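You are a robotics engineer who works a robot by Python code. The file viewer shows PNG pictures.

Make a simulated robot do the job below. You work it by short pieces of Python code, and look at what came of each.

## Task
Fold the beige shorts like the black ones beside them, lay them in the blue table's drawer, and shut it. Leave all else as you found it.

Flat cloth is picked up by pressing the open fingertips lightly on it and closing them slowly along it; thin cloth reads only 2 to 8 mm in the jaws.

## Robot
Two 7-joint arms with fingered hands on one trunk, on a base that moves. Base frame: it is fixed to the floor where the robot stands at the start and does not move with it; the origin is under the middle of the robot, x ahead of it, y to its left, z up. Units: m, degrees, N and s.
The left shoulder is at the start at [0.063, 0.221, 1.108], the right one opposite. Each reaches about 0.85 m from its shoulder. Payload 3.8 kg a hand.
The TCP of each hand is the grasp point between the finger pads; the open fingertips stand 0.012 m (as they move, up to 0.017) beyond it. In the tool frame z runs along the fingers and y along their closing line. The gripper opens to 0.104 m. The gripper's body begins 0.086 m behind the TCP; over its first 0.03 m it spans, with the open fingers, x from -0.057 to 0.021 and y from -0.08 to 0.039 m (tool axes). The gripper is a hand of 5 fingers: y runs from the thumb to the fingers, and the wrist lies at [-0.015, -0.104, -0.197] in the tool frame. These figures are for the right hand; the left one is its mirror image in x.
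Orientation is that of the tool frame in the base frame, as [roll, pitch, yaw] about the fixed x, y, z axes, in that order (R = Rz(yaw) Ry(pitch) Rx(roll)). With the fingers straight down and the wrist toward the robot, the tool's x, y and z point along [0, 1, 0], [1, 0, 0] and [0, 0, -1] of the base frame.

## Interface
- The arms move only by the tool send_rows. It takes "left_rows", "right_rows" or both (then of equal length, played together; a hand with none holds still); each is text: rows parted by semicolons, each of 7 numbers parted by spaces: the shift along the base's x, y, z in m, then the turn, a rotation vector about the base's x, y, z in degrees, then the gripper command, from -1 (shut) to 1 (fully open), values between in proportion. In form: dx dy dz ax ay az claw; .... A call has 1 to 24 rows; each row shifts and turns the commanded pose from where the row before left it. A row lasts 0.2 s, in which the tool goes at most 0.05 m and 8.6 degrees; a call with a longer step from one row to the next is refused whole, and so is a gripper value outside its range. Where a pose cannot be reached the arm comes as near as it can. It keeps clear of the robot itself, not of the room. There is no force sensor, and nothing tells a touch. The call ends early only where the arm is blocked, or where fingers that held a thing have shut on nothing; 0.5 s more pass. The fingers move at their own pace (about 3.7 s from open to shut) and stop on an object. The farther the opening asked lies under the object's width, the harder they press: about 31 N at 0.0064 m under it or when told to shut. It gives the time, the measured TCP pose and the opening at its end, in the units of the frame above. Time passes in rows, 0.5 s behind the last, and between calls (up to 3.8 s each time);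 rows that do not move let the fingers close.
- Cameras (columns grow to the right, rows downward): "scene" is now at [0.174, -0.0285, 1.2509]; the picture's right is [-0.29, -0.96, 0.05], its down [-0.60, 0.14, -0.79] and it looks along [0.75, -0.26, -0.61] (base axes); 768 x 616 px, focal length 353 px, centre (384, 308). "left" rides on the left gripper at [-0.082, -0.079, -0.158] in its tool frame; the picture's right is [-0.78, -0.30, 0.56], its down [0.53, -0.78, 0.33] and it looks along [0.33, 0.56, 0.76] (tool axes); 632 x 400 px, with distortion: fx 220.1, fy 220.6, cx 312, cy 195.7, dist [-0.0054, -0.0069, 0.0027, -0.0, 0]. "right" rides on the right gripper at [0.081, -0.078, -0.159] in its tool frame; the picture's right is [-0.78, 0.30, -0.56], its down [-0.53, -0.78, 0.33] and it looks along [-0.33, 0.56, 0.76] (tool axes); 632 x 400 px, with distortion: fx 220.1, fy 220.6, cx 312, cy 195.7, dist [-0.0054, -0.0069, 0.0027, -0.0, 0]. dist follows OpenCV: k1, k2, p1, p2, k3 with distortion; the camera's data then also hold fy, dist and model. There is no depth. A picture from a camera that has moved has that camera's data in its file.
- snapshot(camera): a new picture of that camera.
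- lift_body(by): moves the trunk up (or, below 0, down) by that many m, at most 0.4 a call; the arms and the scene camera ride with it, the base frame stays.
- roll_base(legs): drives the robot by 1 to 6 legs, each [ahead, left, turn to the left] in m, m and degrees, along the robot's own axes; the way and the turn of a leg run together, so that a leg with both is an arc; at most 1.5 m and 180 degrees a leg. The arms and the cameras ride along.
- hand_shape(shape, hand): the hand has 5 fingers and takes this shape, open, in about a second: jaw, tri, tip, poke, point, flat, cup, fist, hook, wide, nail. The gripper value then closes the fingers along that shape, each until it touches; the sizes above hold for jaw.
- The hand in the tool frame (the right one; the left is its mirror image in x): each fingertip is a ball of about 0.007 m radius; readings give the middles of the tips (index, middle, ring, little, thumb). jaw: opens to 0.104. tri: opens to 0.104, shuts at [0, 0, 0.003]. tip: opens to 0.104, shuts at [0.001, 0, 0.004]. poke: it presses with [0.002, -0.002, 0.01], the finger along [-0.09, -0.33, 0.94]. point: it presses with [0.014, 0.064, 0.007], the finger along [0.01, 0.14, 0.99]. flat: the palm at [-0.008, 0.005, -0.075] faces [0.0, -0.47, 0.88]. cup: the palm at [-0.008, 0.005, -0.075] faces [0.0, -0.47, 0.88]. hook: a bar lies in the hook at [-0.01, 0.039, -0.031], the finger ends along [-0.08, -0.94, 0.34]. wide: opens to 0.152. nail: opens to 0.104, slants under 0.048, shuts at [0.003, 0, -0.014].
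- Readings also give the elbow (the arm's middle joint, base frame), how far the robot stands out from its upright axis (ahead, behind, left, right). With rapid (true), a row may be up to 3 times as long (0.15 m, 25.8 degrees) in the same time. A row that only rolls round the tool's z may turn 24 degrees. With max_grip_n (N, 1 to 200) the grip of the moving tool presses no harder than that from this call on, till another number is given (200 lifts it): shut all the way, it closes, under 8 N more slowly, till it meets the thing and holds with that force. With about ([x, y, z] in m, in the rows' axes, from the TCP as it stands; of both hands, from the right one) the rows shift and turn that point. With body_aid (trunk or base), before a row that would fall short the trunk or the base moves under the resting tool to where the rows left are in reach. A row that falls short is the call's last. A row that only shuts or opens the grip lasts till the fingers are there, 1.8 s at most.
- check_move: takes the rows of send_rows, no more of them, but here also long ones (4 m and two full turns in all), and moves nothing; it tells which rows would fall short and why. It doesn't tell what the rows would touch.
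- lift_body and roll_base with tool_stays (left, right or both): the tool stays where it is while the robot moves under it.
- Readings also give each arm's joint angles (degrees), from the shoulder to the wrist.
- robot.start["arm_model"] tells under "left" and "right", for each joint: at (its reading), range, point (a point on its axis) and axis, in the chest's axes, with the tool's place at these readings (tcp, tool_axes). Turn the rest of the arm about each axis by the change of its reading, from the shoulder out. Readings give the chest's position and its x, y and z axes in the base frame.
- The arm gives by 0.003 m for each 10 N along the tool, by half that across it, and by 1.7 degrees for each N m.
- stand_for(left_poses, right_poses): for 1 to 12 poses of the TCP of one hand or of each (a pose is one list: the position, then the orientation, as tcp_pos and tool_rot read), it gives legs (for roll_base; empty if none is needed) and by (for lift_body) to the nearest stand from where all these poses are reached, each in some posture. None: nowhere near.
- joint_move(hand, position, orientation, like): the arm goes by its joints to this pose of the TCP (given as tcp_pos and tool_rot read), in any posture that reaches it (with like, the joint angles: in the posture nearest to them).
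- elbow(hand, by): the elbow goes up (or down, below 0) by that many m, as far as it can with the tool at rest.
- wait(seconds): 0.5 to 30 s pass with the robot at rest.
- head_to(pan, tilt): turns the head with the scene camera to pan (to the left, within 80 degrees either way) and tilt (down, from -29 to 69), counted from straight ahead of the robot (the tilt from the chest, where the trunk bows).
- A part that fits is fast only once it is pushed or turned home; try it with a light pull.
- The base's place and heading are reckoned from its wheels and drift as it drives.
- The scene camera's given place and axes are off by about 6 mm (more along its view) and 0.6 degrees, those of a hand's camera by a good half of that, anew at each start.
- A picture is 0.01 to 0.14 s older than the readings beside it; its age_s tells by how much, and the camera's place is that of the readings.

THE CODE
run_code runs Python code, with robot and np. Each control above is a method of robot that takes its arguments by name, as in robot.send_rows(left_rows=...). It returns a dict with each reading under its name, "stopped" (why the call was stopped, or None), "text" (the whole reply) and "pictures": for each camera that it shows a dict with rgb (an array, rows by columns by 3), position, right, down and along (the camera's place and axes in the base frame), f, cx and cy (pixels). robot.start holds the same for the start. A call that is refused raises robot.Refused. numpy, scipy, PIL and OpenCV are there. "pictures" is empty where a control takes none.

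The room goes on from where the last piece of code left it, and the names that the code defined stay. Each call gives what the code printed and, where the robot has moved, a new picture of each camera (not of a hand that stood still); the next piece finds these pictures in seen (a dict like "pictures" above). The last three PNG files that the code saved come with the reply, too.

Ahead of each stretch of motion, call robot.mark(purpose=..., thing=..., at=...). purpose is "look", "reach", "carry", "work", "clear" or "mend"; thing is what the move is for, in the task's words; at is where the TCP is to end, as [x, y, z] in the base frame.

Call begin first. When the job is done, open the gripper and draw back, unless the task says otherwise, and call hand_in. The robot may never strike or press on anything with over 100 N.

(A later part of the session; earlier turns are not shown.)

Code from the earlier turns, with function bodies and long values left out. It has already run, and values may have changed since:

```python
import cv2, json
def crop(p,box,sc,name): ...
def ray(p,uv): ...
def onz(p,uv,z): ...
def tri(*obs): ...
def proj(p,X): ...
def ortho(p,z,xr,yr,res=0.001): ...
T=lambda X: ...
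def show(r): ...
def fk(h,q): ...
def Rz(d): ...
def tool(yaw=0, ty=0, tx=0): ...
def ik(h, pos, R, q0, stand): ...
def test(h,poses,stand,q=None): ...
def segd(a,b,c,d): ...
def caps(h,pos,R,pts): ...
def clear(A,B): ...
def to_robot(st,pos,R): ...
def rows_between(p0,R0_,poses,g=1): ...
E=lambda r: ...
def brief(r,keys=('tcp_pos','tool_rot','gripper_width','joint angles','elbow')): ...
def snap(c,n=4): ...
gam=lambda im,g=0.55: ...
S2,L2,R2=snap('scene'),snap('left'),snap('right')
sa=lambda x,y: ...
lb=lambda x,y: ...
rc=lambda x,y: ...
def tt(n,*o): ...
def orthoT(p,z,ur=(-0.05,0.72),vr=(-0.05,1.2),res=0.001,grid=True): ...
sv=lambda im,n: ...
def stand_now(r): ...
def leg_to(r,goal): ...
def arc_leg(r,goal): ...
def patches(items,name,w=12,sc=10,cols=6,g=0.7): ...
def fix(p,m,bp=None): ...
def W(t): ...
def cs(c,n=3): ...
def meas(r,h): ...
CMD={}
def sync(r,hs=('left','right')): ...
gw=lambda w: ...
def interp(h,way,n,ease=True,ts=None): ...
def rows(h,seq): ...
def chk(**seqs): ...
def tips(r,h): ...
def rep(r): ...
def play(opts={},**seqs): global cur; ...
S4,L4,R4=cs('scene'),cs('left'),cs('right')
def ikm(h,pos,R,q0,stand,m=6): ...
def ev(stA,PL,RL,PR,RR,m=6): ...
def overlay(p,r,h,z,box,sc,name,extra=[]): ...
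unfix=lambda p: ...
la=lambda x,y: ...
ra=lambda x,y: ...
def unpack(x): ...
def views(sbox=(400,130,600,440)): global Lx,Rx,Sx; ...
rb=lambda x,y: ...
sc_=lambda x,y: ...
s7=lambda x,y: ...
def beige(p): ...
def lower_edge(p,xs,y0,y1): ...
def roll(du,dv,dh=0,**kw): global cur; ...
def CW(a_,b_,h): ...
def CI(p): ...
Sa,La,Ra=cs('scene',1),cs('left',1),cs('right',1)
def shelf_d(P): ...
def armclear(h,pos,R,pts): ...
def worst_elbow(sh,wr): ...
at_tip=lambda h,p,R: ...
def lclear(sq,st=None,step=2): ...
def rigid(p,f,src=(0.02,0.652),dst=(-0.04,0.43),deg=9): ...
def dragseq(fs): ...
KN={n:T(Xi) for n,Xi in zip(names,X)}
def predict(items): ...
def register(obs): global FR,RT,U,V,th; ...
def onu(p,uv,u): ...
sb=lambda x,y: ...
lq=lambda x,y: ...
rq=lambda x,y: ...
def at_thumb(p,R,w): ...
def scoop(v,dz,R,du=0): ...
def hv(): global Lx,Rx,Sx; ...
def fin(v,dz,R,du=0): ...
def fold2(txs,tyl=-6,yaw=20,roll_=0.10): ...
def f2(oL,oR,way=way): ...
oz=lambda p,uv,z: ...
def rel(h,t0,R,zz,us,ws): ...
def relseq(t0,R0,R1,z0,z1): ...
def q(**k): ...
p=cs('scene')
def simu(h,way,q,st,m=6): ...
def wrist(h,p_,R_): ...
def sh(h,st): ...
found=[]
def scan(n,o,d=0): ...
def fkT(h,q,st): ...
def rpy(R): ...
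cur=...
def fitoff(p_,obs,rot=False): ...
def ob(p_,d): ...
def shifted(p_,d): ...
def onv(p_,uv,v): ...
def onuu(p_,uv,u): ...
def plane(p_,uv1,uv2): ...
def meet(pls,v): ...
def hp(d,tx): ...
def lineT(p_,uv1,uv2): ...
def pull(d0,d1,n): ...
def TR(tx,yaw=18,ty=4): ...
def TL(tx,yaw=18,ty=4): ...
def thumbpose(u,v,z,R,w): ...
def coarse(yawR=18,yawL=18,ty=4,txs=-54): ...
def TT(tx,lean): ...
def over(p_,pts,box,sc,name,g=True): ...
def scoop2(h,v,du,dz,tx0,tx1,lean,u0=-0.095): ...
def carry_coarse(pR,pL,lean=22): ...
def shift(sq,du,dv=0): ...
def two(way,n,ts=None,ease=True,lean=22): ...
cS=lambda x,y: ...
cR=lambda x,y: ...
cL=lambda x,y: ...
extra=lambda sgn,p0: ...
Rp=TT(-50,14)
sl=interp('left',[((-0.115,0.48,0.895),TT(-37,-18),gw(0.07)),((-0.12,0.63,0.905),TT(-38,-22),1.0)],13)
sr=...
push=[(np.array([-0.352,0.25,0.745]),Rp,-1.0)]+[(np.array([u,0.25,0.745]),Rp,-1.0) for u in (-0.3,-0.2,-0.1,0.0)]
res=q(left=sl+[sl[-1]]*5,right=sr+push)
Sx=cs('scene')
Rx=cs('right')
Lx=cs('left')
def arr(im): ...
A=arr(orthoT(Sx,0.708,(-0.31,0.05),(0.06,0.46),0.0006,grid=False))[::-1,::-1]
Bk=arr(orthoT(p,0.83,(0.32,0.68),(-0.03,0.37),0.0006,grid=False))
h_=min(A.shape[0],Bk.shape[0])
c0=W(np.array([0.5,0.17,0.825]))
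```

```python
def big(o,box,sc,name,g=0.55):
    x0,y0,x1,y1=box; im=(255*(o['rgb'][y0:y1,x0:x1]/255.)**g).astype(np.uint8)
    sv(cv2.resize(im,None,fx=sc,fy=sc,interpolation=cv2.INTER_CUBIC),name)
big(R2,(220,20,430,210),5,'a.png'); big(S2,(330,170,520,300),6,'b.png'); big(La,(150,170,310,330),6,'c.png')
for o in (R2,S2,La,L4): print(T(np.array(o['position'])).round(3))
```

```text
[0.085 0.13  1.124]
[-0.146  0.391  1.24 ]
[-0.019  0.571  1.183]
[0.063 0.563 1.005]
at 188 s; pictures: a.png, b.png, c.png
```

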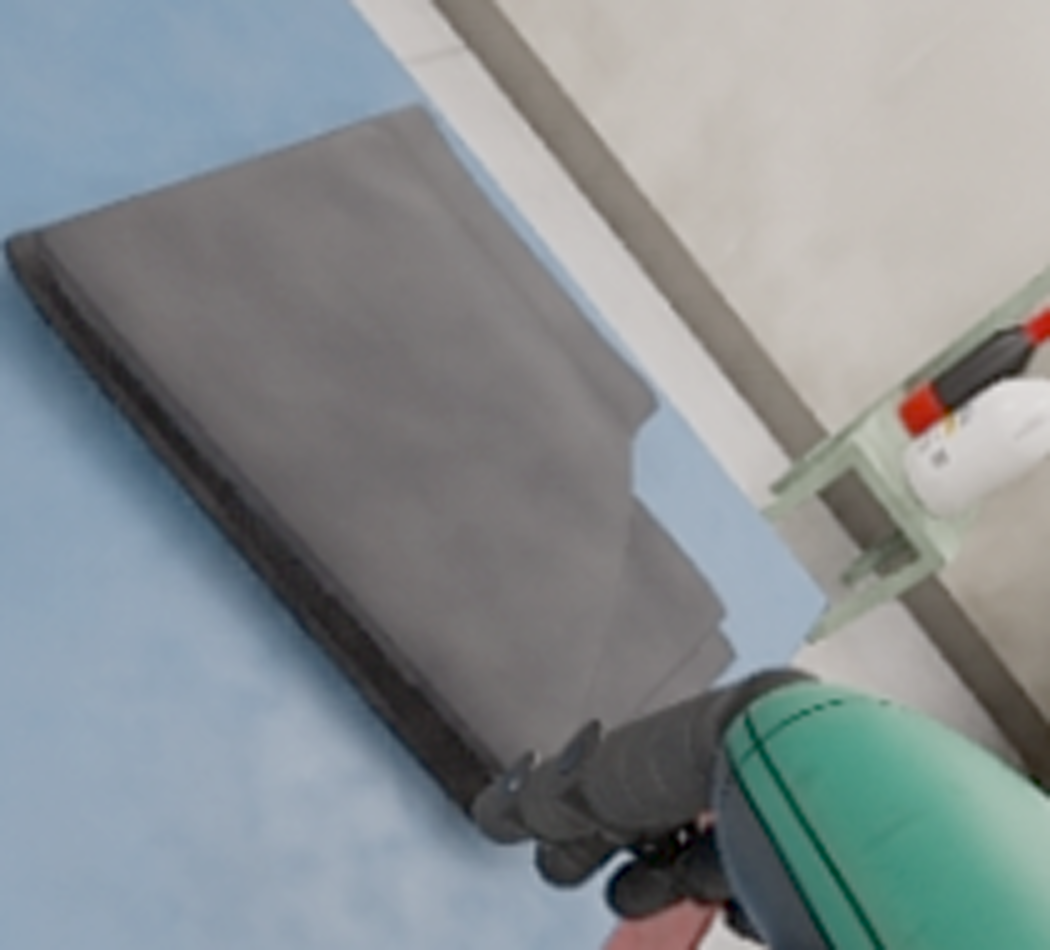

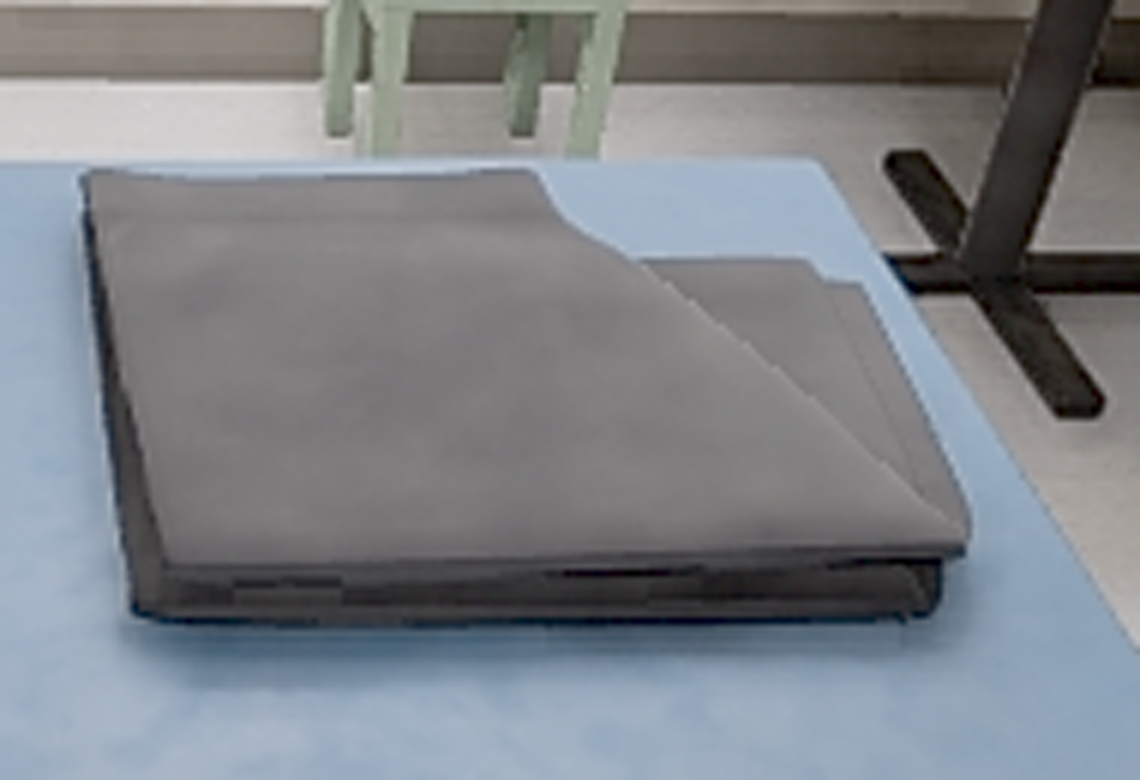

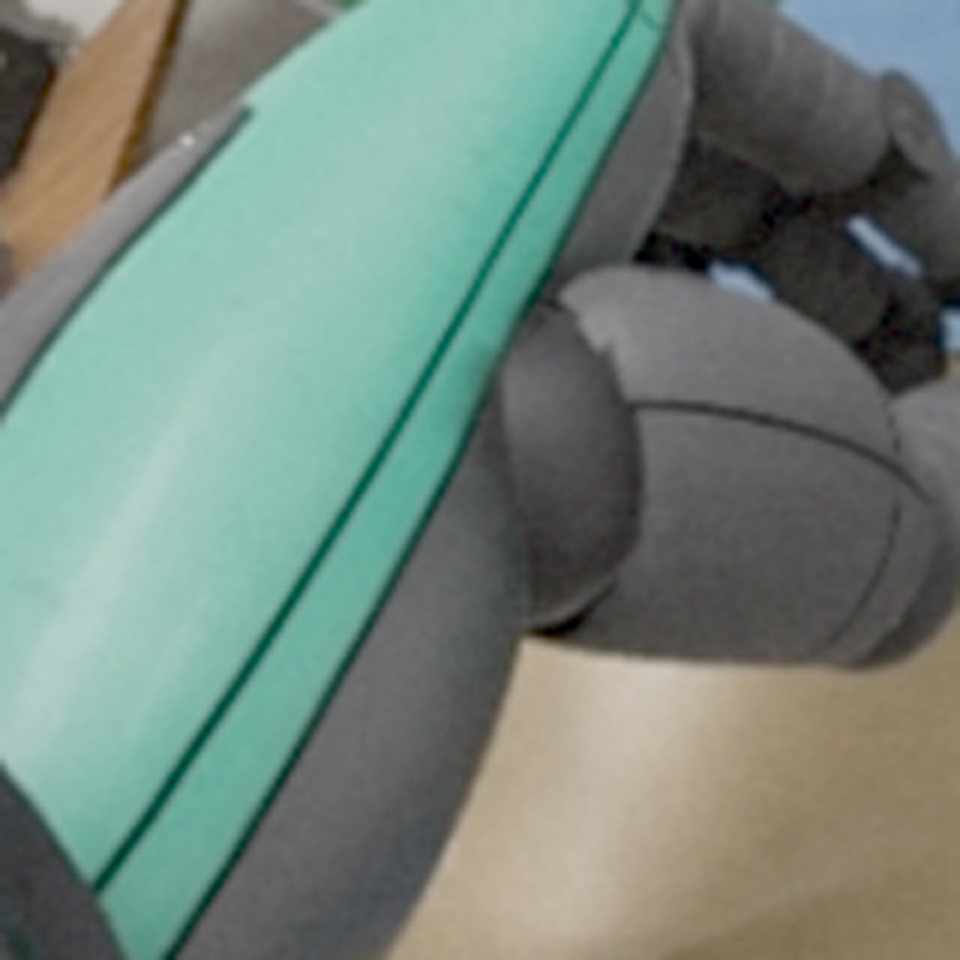

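```python
cR=lambda x,y:(190+x/8,150+y/8)
Rc=shifted(Rx,np.array([0.002,0.008,0]))
print('fold top (u,z)',[meet([plane(Rc,cR(400,355),cR(850,565)),plane(Sx,(380,258),(480,244.5))],v) for v in (0.22,0.33)])
def pp(upanel,tx,z=0.746):
    R=TT(tx,12)
    lead=max((R@np.array(t))[0] for t in cur['right_fingertips'])+0.007
    return (np.array([upanel-lead,0.255,z]),R,-1.0)
ups=[-0.342,-0.336,-0.327,-0.316,-0.302,-0.284,-0.262,-0.237,-0.21,-0.182,-0.154,-0.127,-0.101,-0.077,-0.056,-0.038,-0.023,-0.012,-0.003,0.003,0.008,0.011,0.013]
zs_=[0.772,0.756,0.748]+[0.746]*20
sr=[pp(u,-50-16*min(1,max(0,(u+0.3)/0.26)),z) for u,z in zip(ups,zs_)]
print(CMD['right'][0],sr[0][0],sr[-1][0])
res=q(right=sr); print(res,rows('right',sr)[1])
if res==['every row is in reach']:
    robot.mark(purpose="work", thing="blue table's drawer", at=W(sr[-1][0]).tolist())
    r=play(right=sr); print(tips(r,'right'))
```

```text
fold top (u,z) [array([0.001 , 0.7063]), array([-0.0016,  0.7072])]
[-0.364  0.245  0.79 ] [-0.3554  0.255   0.772 ] [-0.0002  0.255   0.746 ]
['every row is in reach'] [np.float64(0.02802185253707934), np.float64(2.0000000000000053)]
t 192.9 stopped None stand [-0.692  0.465 -9.772] chest z 1.116
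left [-0.1199  0.6289  0.9046] err mm [ 0.1 -1.1 -0.4] rot [-0.2  0.2  0.2] w 0.0984 elbow [-0.532  0.952  1.042] [-5.6, 78.5, -5.6, 131.1, -14.0, -33.7, 105.0]
right [-0.004   0.2536  0.7447] err mm [-3.7 -1.4 -1.3] rot [-0.1  0.2 -0.1] w 0.0 elbow [-0.522  0.22   0.854] [34.8, -0.9, -7.0, 48.3, -22.0, 33.6, 28.7]
[[-0.0023  0.2593  0.7445]
 [-0.001   0.2433  0.7421]
 [ 0.0011  0.2268  0.7438]
 [-0.0048  0.2091  0.7514]
 [-0.0055  0.2539  0.7369]]
at 193 s; pictures: scene, right
```

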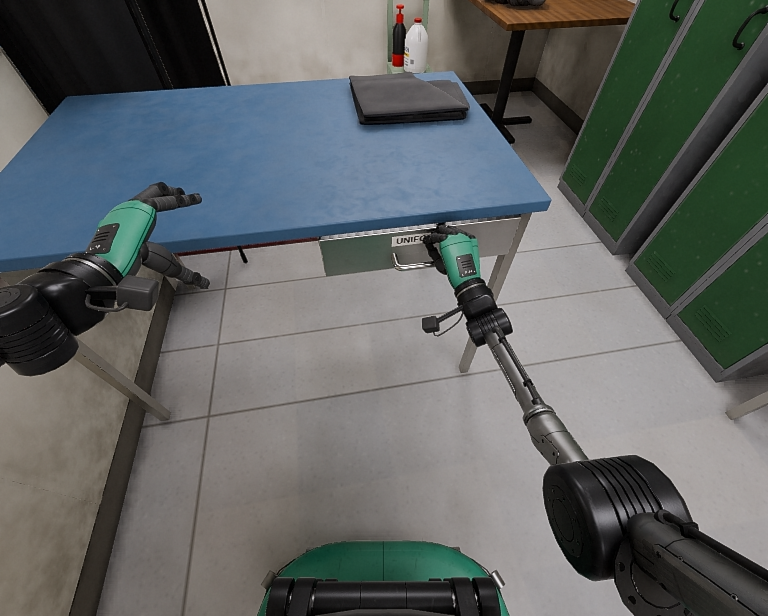

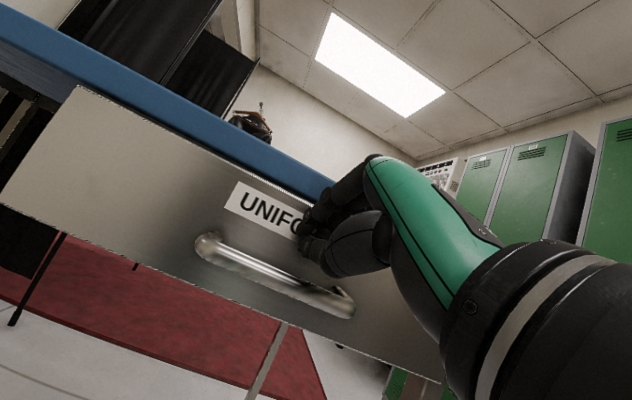

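```python
Sx=cs('scene'); Lx=cs('left'); Rx=cs('right')
predict([(n,'S',Sx) for n in ['tabFR','labTL','labBL','hcL','drBL','drBR']]+[(n,'L',Lx) for n in ['tabFR','labTL','labBL','labTR','hcL','drBL']])
print('1 cm open would shift labTL by',proj(Sx,W(KN['labTL']-[0.01,0,0]))[0]-proj(Sx,W(KN['labTL']))[0])
over(Sx,[],(300,190,570,300),4,'b.png',g=False); over(Lx,[],(380,130,632,340),4,'c.png')
```

```text
tabFR S [551.7 200. ]
labTL S [391.1 233.7]
labBL S [391.1 243.2]
hcL S [397.7 264.1]
drBL S [325.3 273.1]
drBR S [507.  251.3]
tabFR L [681.6 107.6]
labTL L [518.8 201.8]
labBL L [520.3 215.3]
labTR L [592.9 171.6]
hcL L [550.1 237.4]
drBL L [442.6 278.5]
1 cm open would shift labTL by [0.9391 3.2524]
at 193 s; pictures: a.png, b.png, c.png
```

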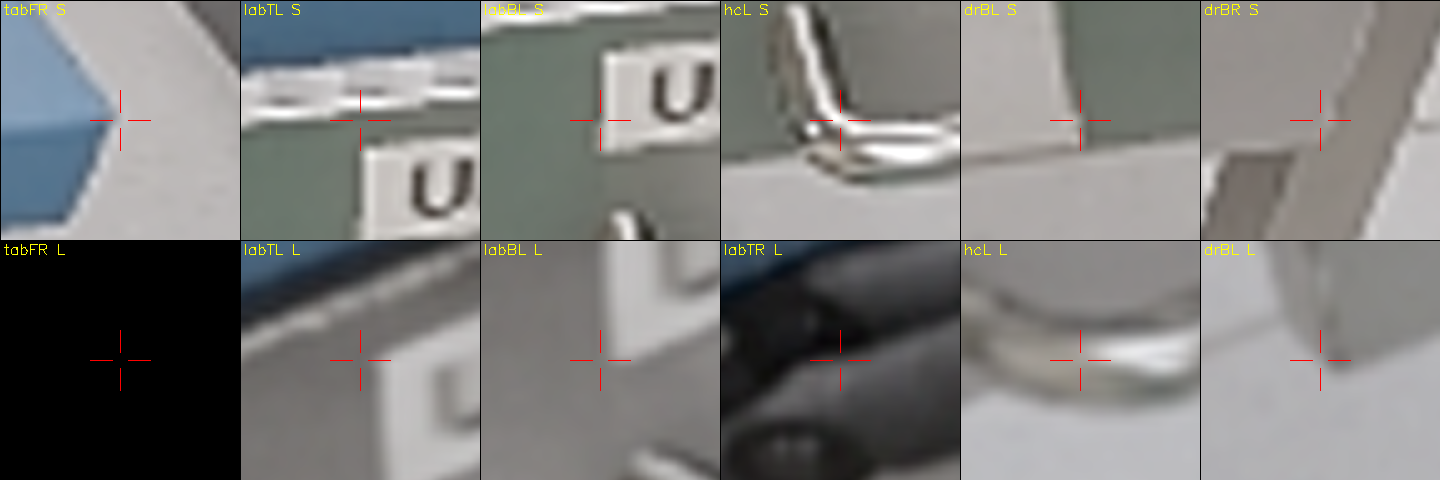

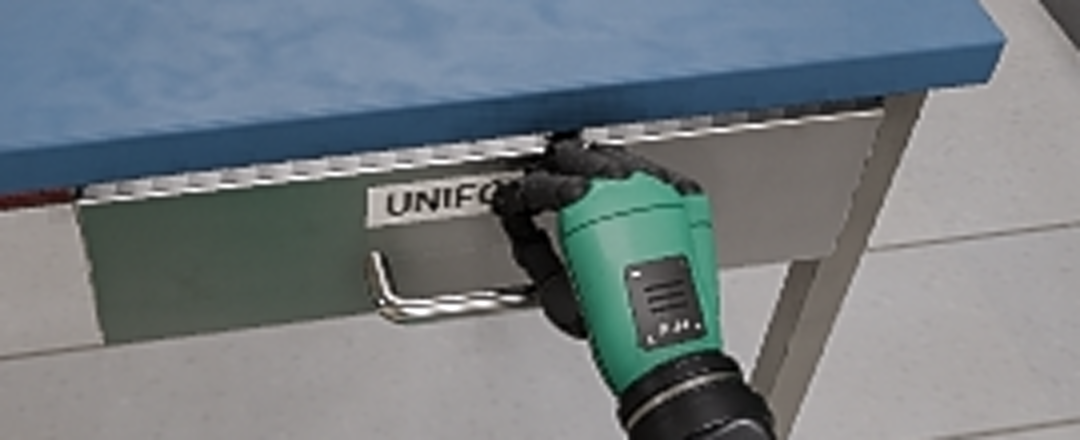

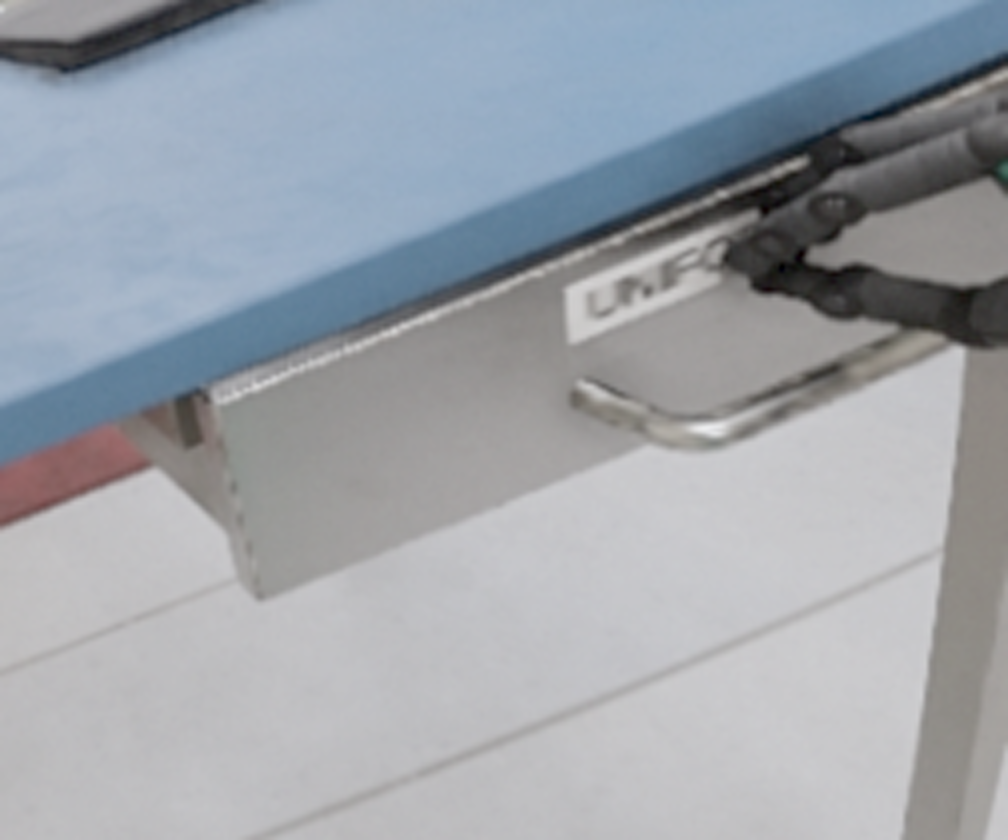

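```python
cS=lambda x,y:(300+x/4,190+y/4); cL=lambda x,y:(380+x/4,130+y/4)
Lc=shifted(Lx,np.array([0.004,0.001,0.002]))
tt('mid DIP',(Sx,cS(563,143)),(Lc,cL(832,160)))
tt('index PIP',(Sx,cS(568,190)),(Lc,cL(833,207)))
tt('index DIP',(Sx,cS(512,195)),(Lc,cL(765,247)))
tt('thumb IP',(Sx,cS(533,262)),(Lc,cL(832,297)))
tt('panel TL',(Sx,cS(78,205)),(Lc,cL(215,402)))
tt('labTL',(Sx,cS(367,189)),(Lc,cL(564,290)))
tt('hcL',(Sx,cS(397,315)),(Lc,cL(710,433)))
over(Lx,[],(540,140,632,240),11,'a.png'); over(Sx,[],(410,205,490,290),12,'b.png'); over(Rx,[],(270,140,400,300),7,'c.png')
```

```text
mid DIP [-0.014   0.2293  0.7823] [0.0025, 0.0025]
index PIP [-0.0139  0.2237  0.7567] [0.0017, 0.0017]
index DIP [-0.0109  0.2514  0.752 ] [0.0005, 0.0005]
thumb IP [-0.0307  0.2436  0.7296] [0.0044, 0.0044]
panel TL [0.0003 0.4683 0.7702] [0.0005, 0.0005]
labTL [-0.001   0.325   0.7597] [0.0003, 0.0003]
hcL [-0.0459  0.3171  0.714 ] [0.0007, 0.0007]
at 193 s; pictures: a.png, b.png, c.png
```

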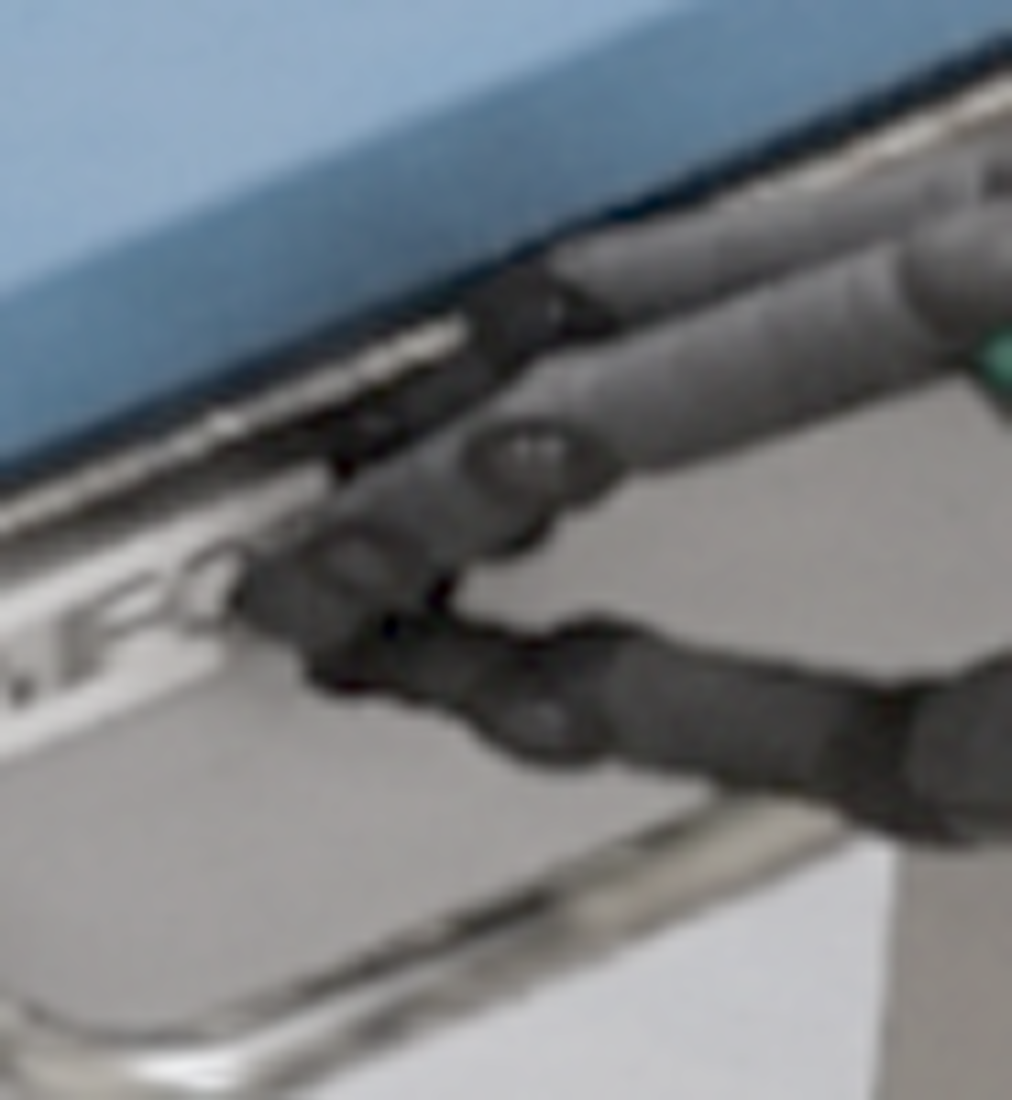

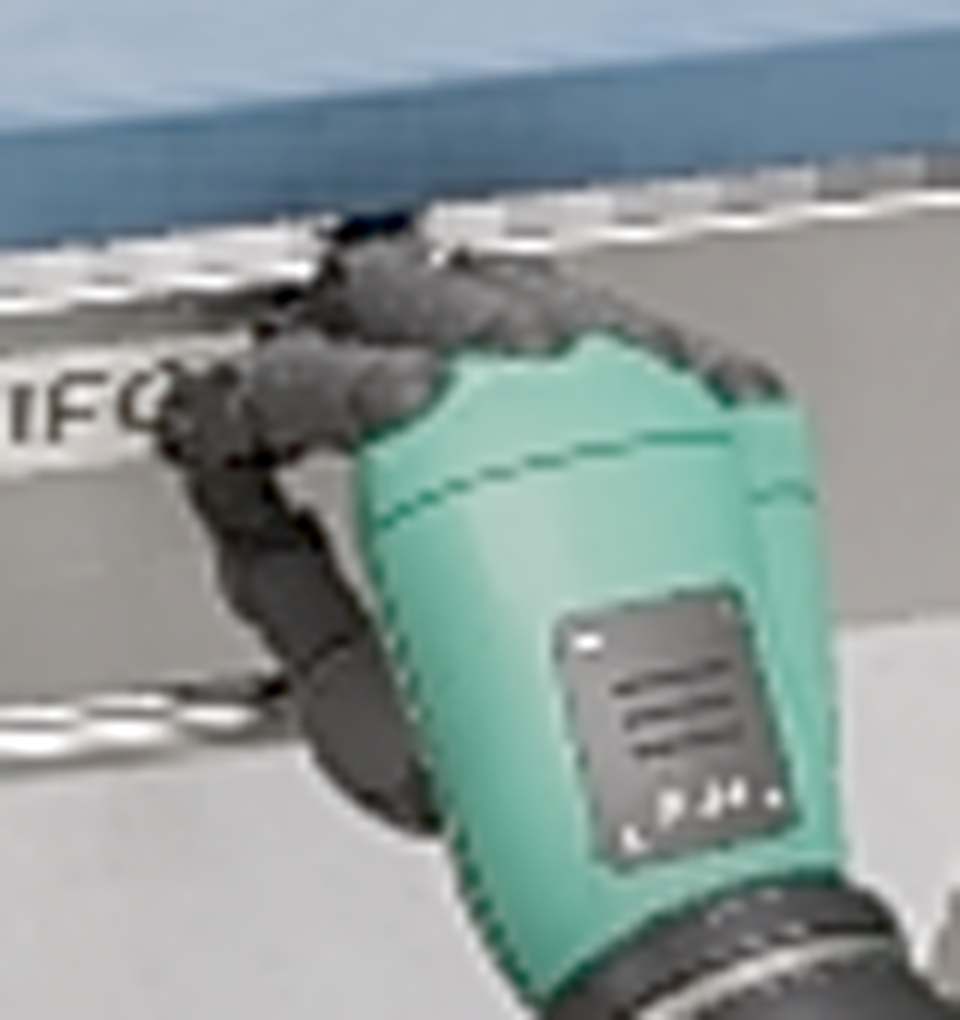

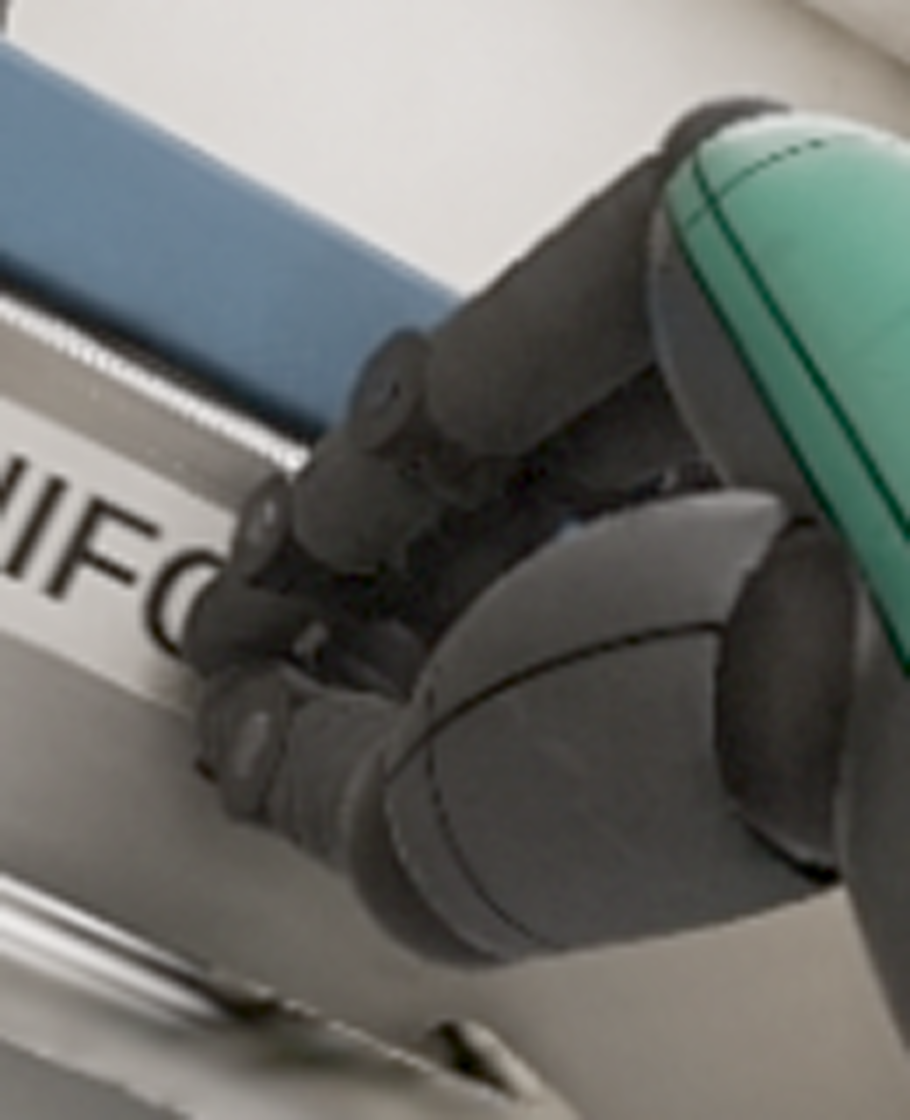

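```python
p0=CMD['right'][0].copy()
sr=[(p0+[du,0,dz],TT(tx,12),-1.0) for du,dz,tx in [(0.003,-0.0005,-68),(0.007,-0.001,-69.5),(0.0105,-0.001,-70),(0.013,-0.001,-70)]]
res=q(right=sr); print(res)
if res==['every row is in reach']:
    r=play(right=sr); print(tips(r,'right'))
    Sx=cs('scene'); Lx=cs('left')
    predict([(n,'S',Sx) for n in ['tabFR','labTL','labBL','hcL','drBL','drBR']])
    over(Sx,[],(300,190,570,300),4,'b.png',g=False)
```

```text
['every row is in reach']
t 194.0 stopped None stand [-0.692  0.465 -9.772] chest z 1.1163
left [-0.1209  0.6283  0.9052] err mm [-0.9 -1.7  0.2] rot [-0.   0.   0.2] w 0.0984 elbow [-0.532  0.952  1.042] [-5.5, 78.4, -5.7, 131.1, -14.0, -33.6, 105.0]
right [0.0062 0.2534 0.7441] err mm [-6.5 -1.6 -0.9] rot [0.1 0.2 0. ] w 0.0 elbow [-0.491  0.217  0.876] [42.3, -1.3, -8.5, 33.4, -15.1, 44.1, 22.2]
[[0.0078 0.261  0.7445]
 [0.0094 0.2431 0.7417]
 [0.0107 0.2263 0.7418]
 [0.0051 0.2088 0.7507]
 [0.0054 0.2531 0.7346]]
tabFR S [551.  200.3]
labTL S [390.9 233.9]
labBL S [390.8 243.5]
hcL S [397.4 264.3]
drBL S [325.2 273.3]
drBR S [506.5 251.5]
at 194 s; pictures: scene, right, a.png, b.png
```

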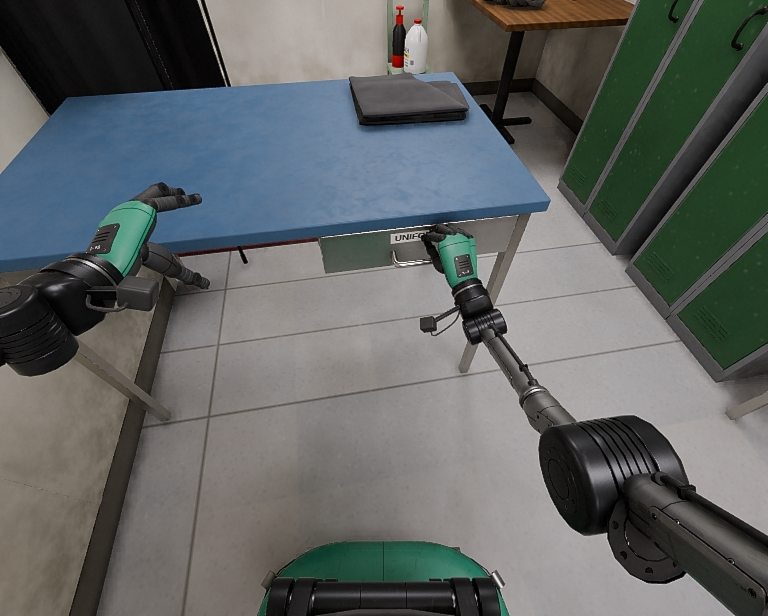

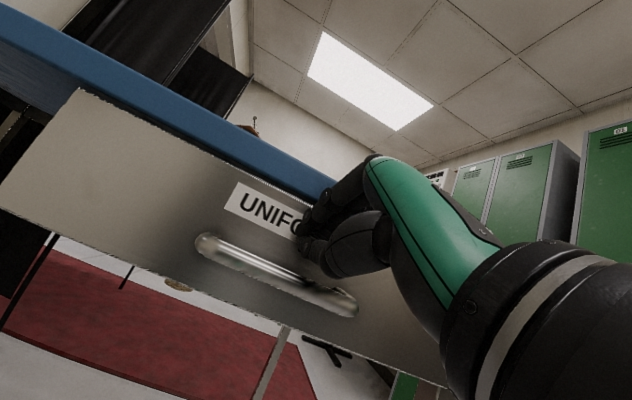

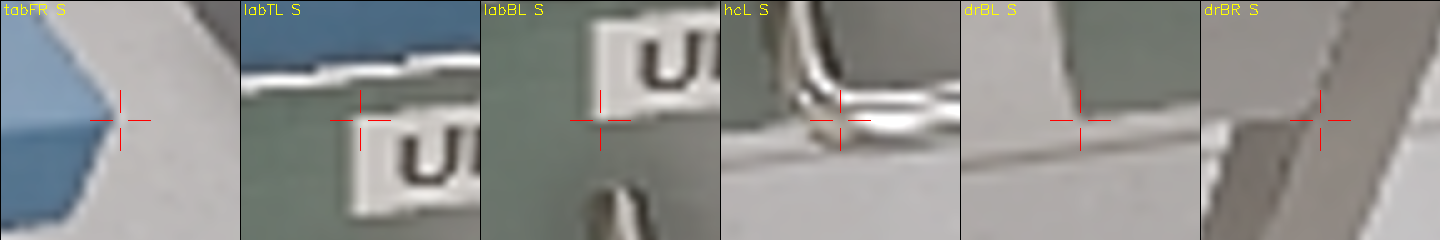

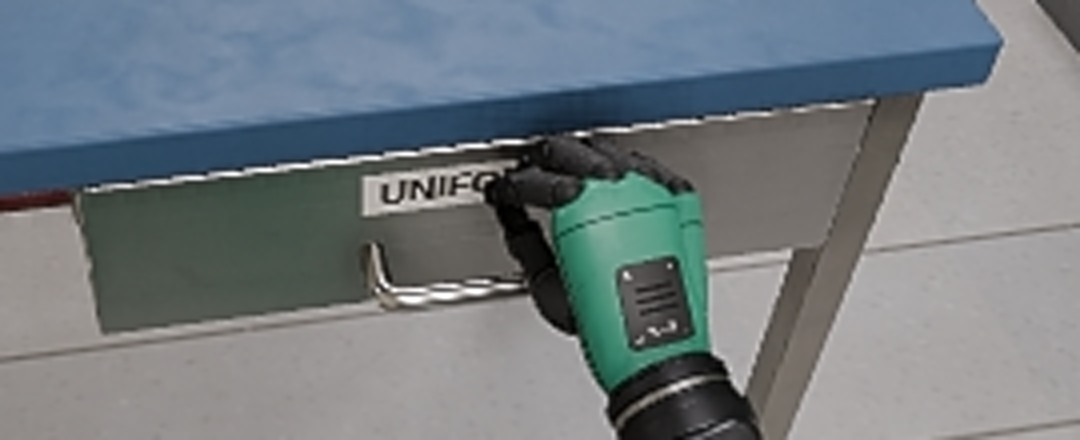

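```python
sr=interp('right',[((-0.03,0.255,0.749),TT(-67,12),-1.0),((-0.085,0.25,0.775),TT(-58,12),-1.0),((-0.17,0.22,0.86),TT(-38,12),1.0)],16,ts=[0.2,0.42,1.0])
sr=[(p_,R_,(-1.0 if i<6 else 1.0)) for i,(p_,R_,g_) in enumerate(sr)]
sr+=[sr[-1]]*2
res=q(right=sr); print(res,rows('right',sr)[1])
if res==['every row is in reach']:
    robot.mark(purpose="clear", thing="blue table's drawer", at=W(sr[-1][0]).tolist())
    r=play(right=sr)
    Sx=cs('scene'); Rx=cs('right')
    predict([(n,'S',Sx) for n in ['tabFR','labTL','labBL','drBL','bfl','bwr','bnl','bnt','bhu','tabBL','tabBR']])
```

```text
['every row is in reach'] [np.float64(0.021851194591288352), np.float64(3.190503022601242)]
t 197.7 stopped None stand [-0.692  0.465 -9.772] chest z 1.1161
left [-0.1193  0.6285  0.9041] err mm [ 0.7 -1.5 -0.9] rot [-0.1  0.   0.3] w 0.0984 elbow [-0.532  0.952  1.042] [-5.6, 78.4, -5.7, 131.1, -14.0, -33.7, 105.0]
right [-0.1714  0.2186  0.8596] err mm [-1.4 -1.4 -0.4] rot [ 0.1  0.  -0.2] w 0.1037 elbow [-0.669  0.031  0.9  ] [12.5, 46.2, -20.3, 123.5, 9.2, -31.2, 45.6]
tabFR S [551.8 200. ]
labTL S [391.1 233.7]
labBL S [391.1 243.3]
drBL S [325.2 273.1]
bfl S [350.   75.9]
bwr S [412.   70.8]
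bnl S [360.2 122.1]
bnt S [364.1 115.3]
bhu S [450.4  80.6]
tabBL S [66.7 94.6]
tabBR S [453.5  70.7]
at 198 s; pictures: scene, right, a.png
```

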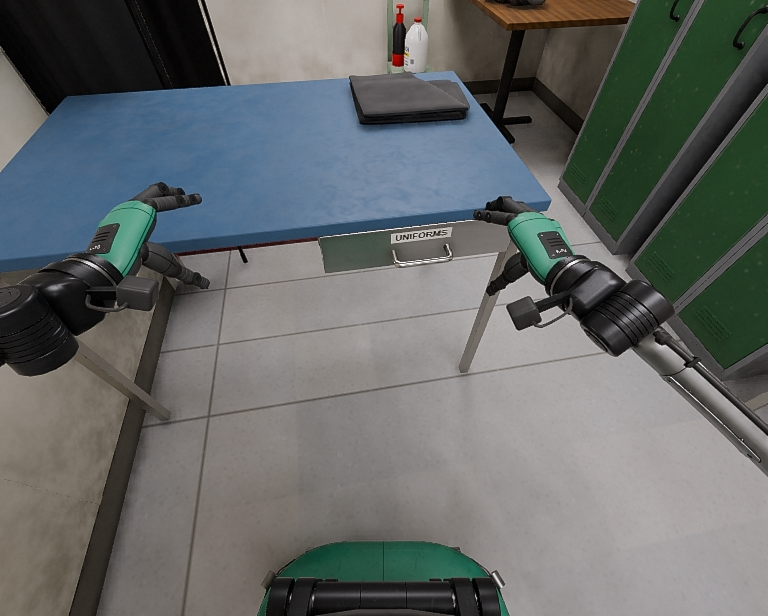

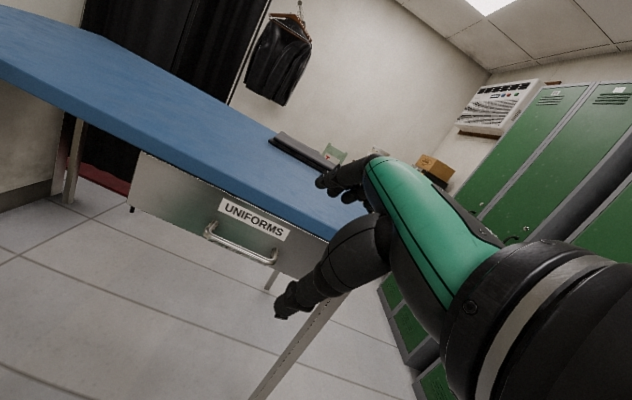

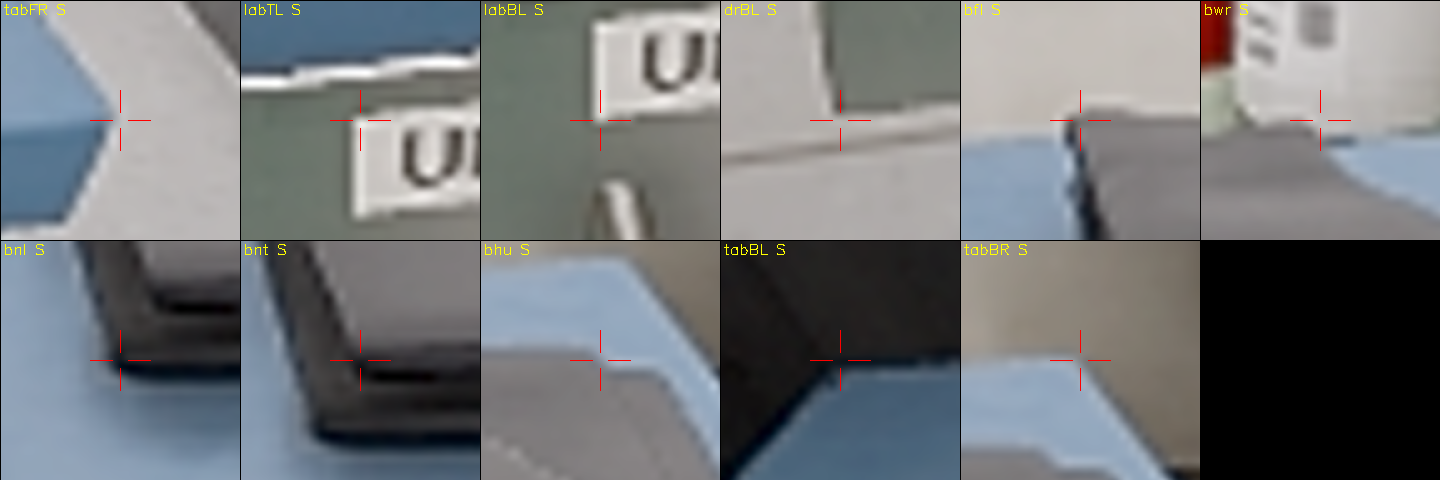

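Request:
hand_in()

```text
Handed in.
```

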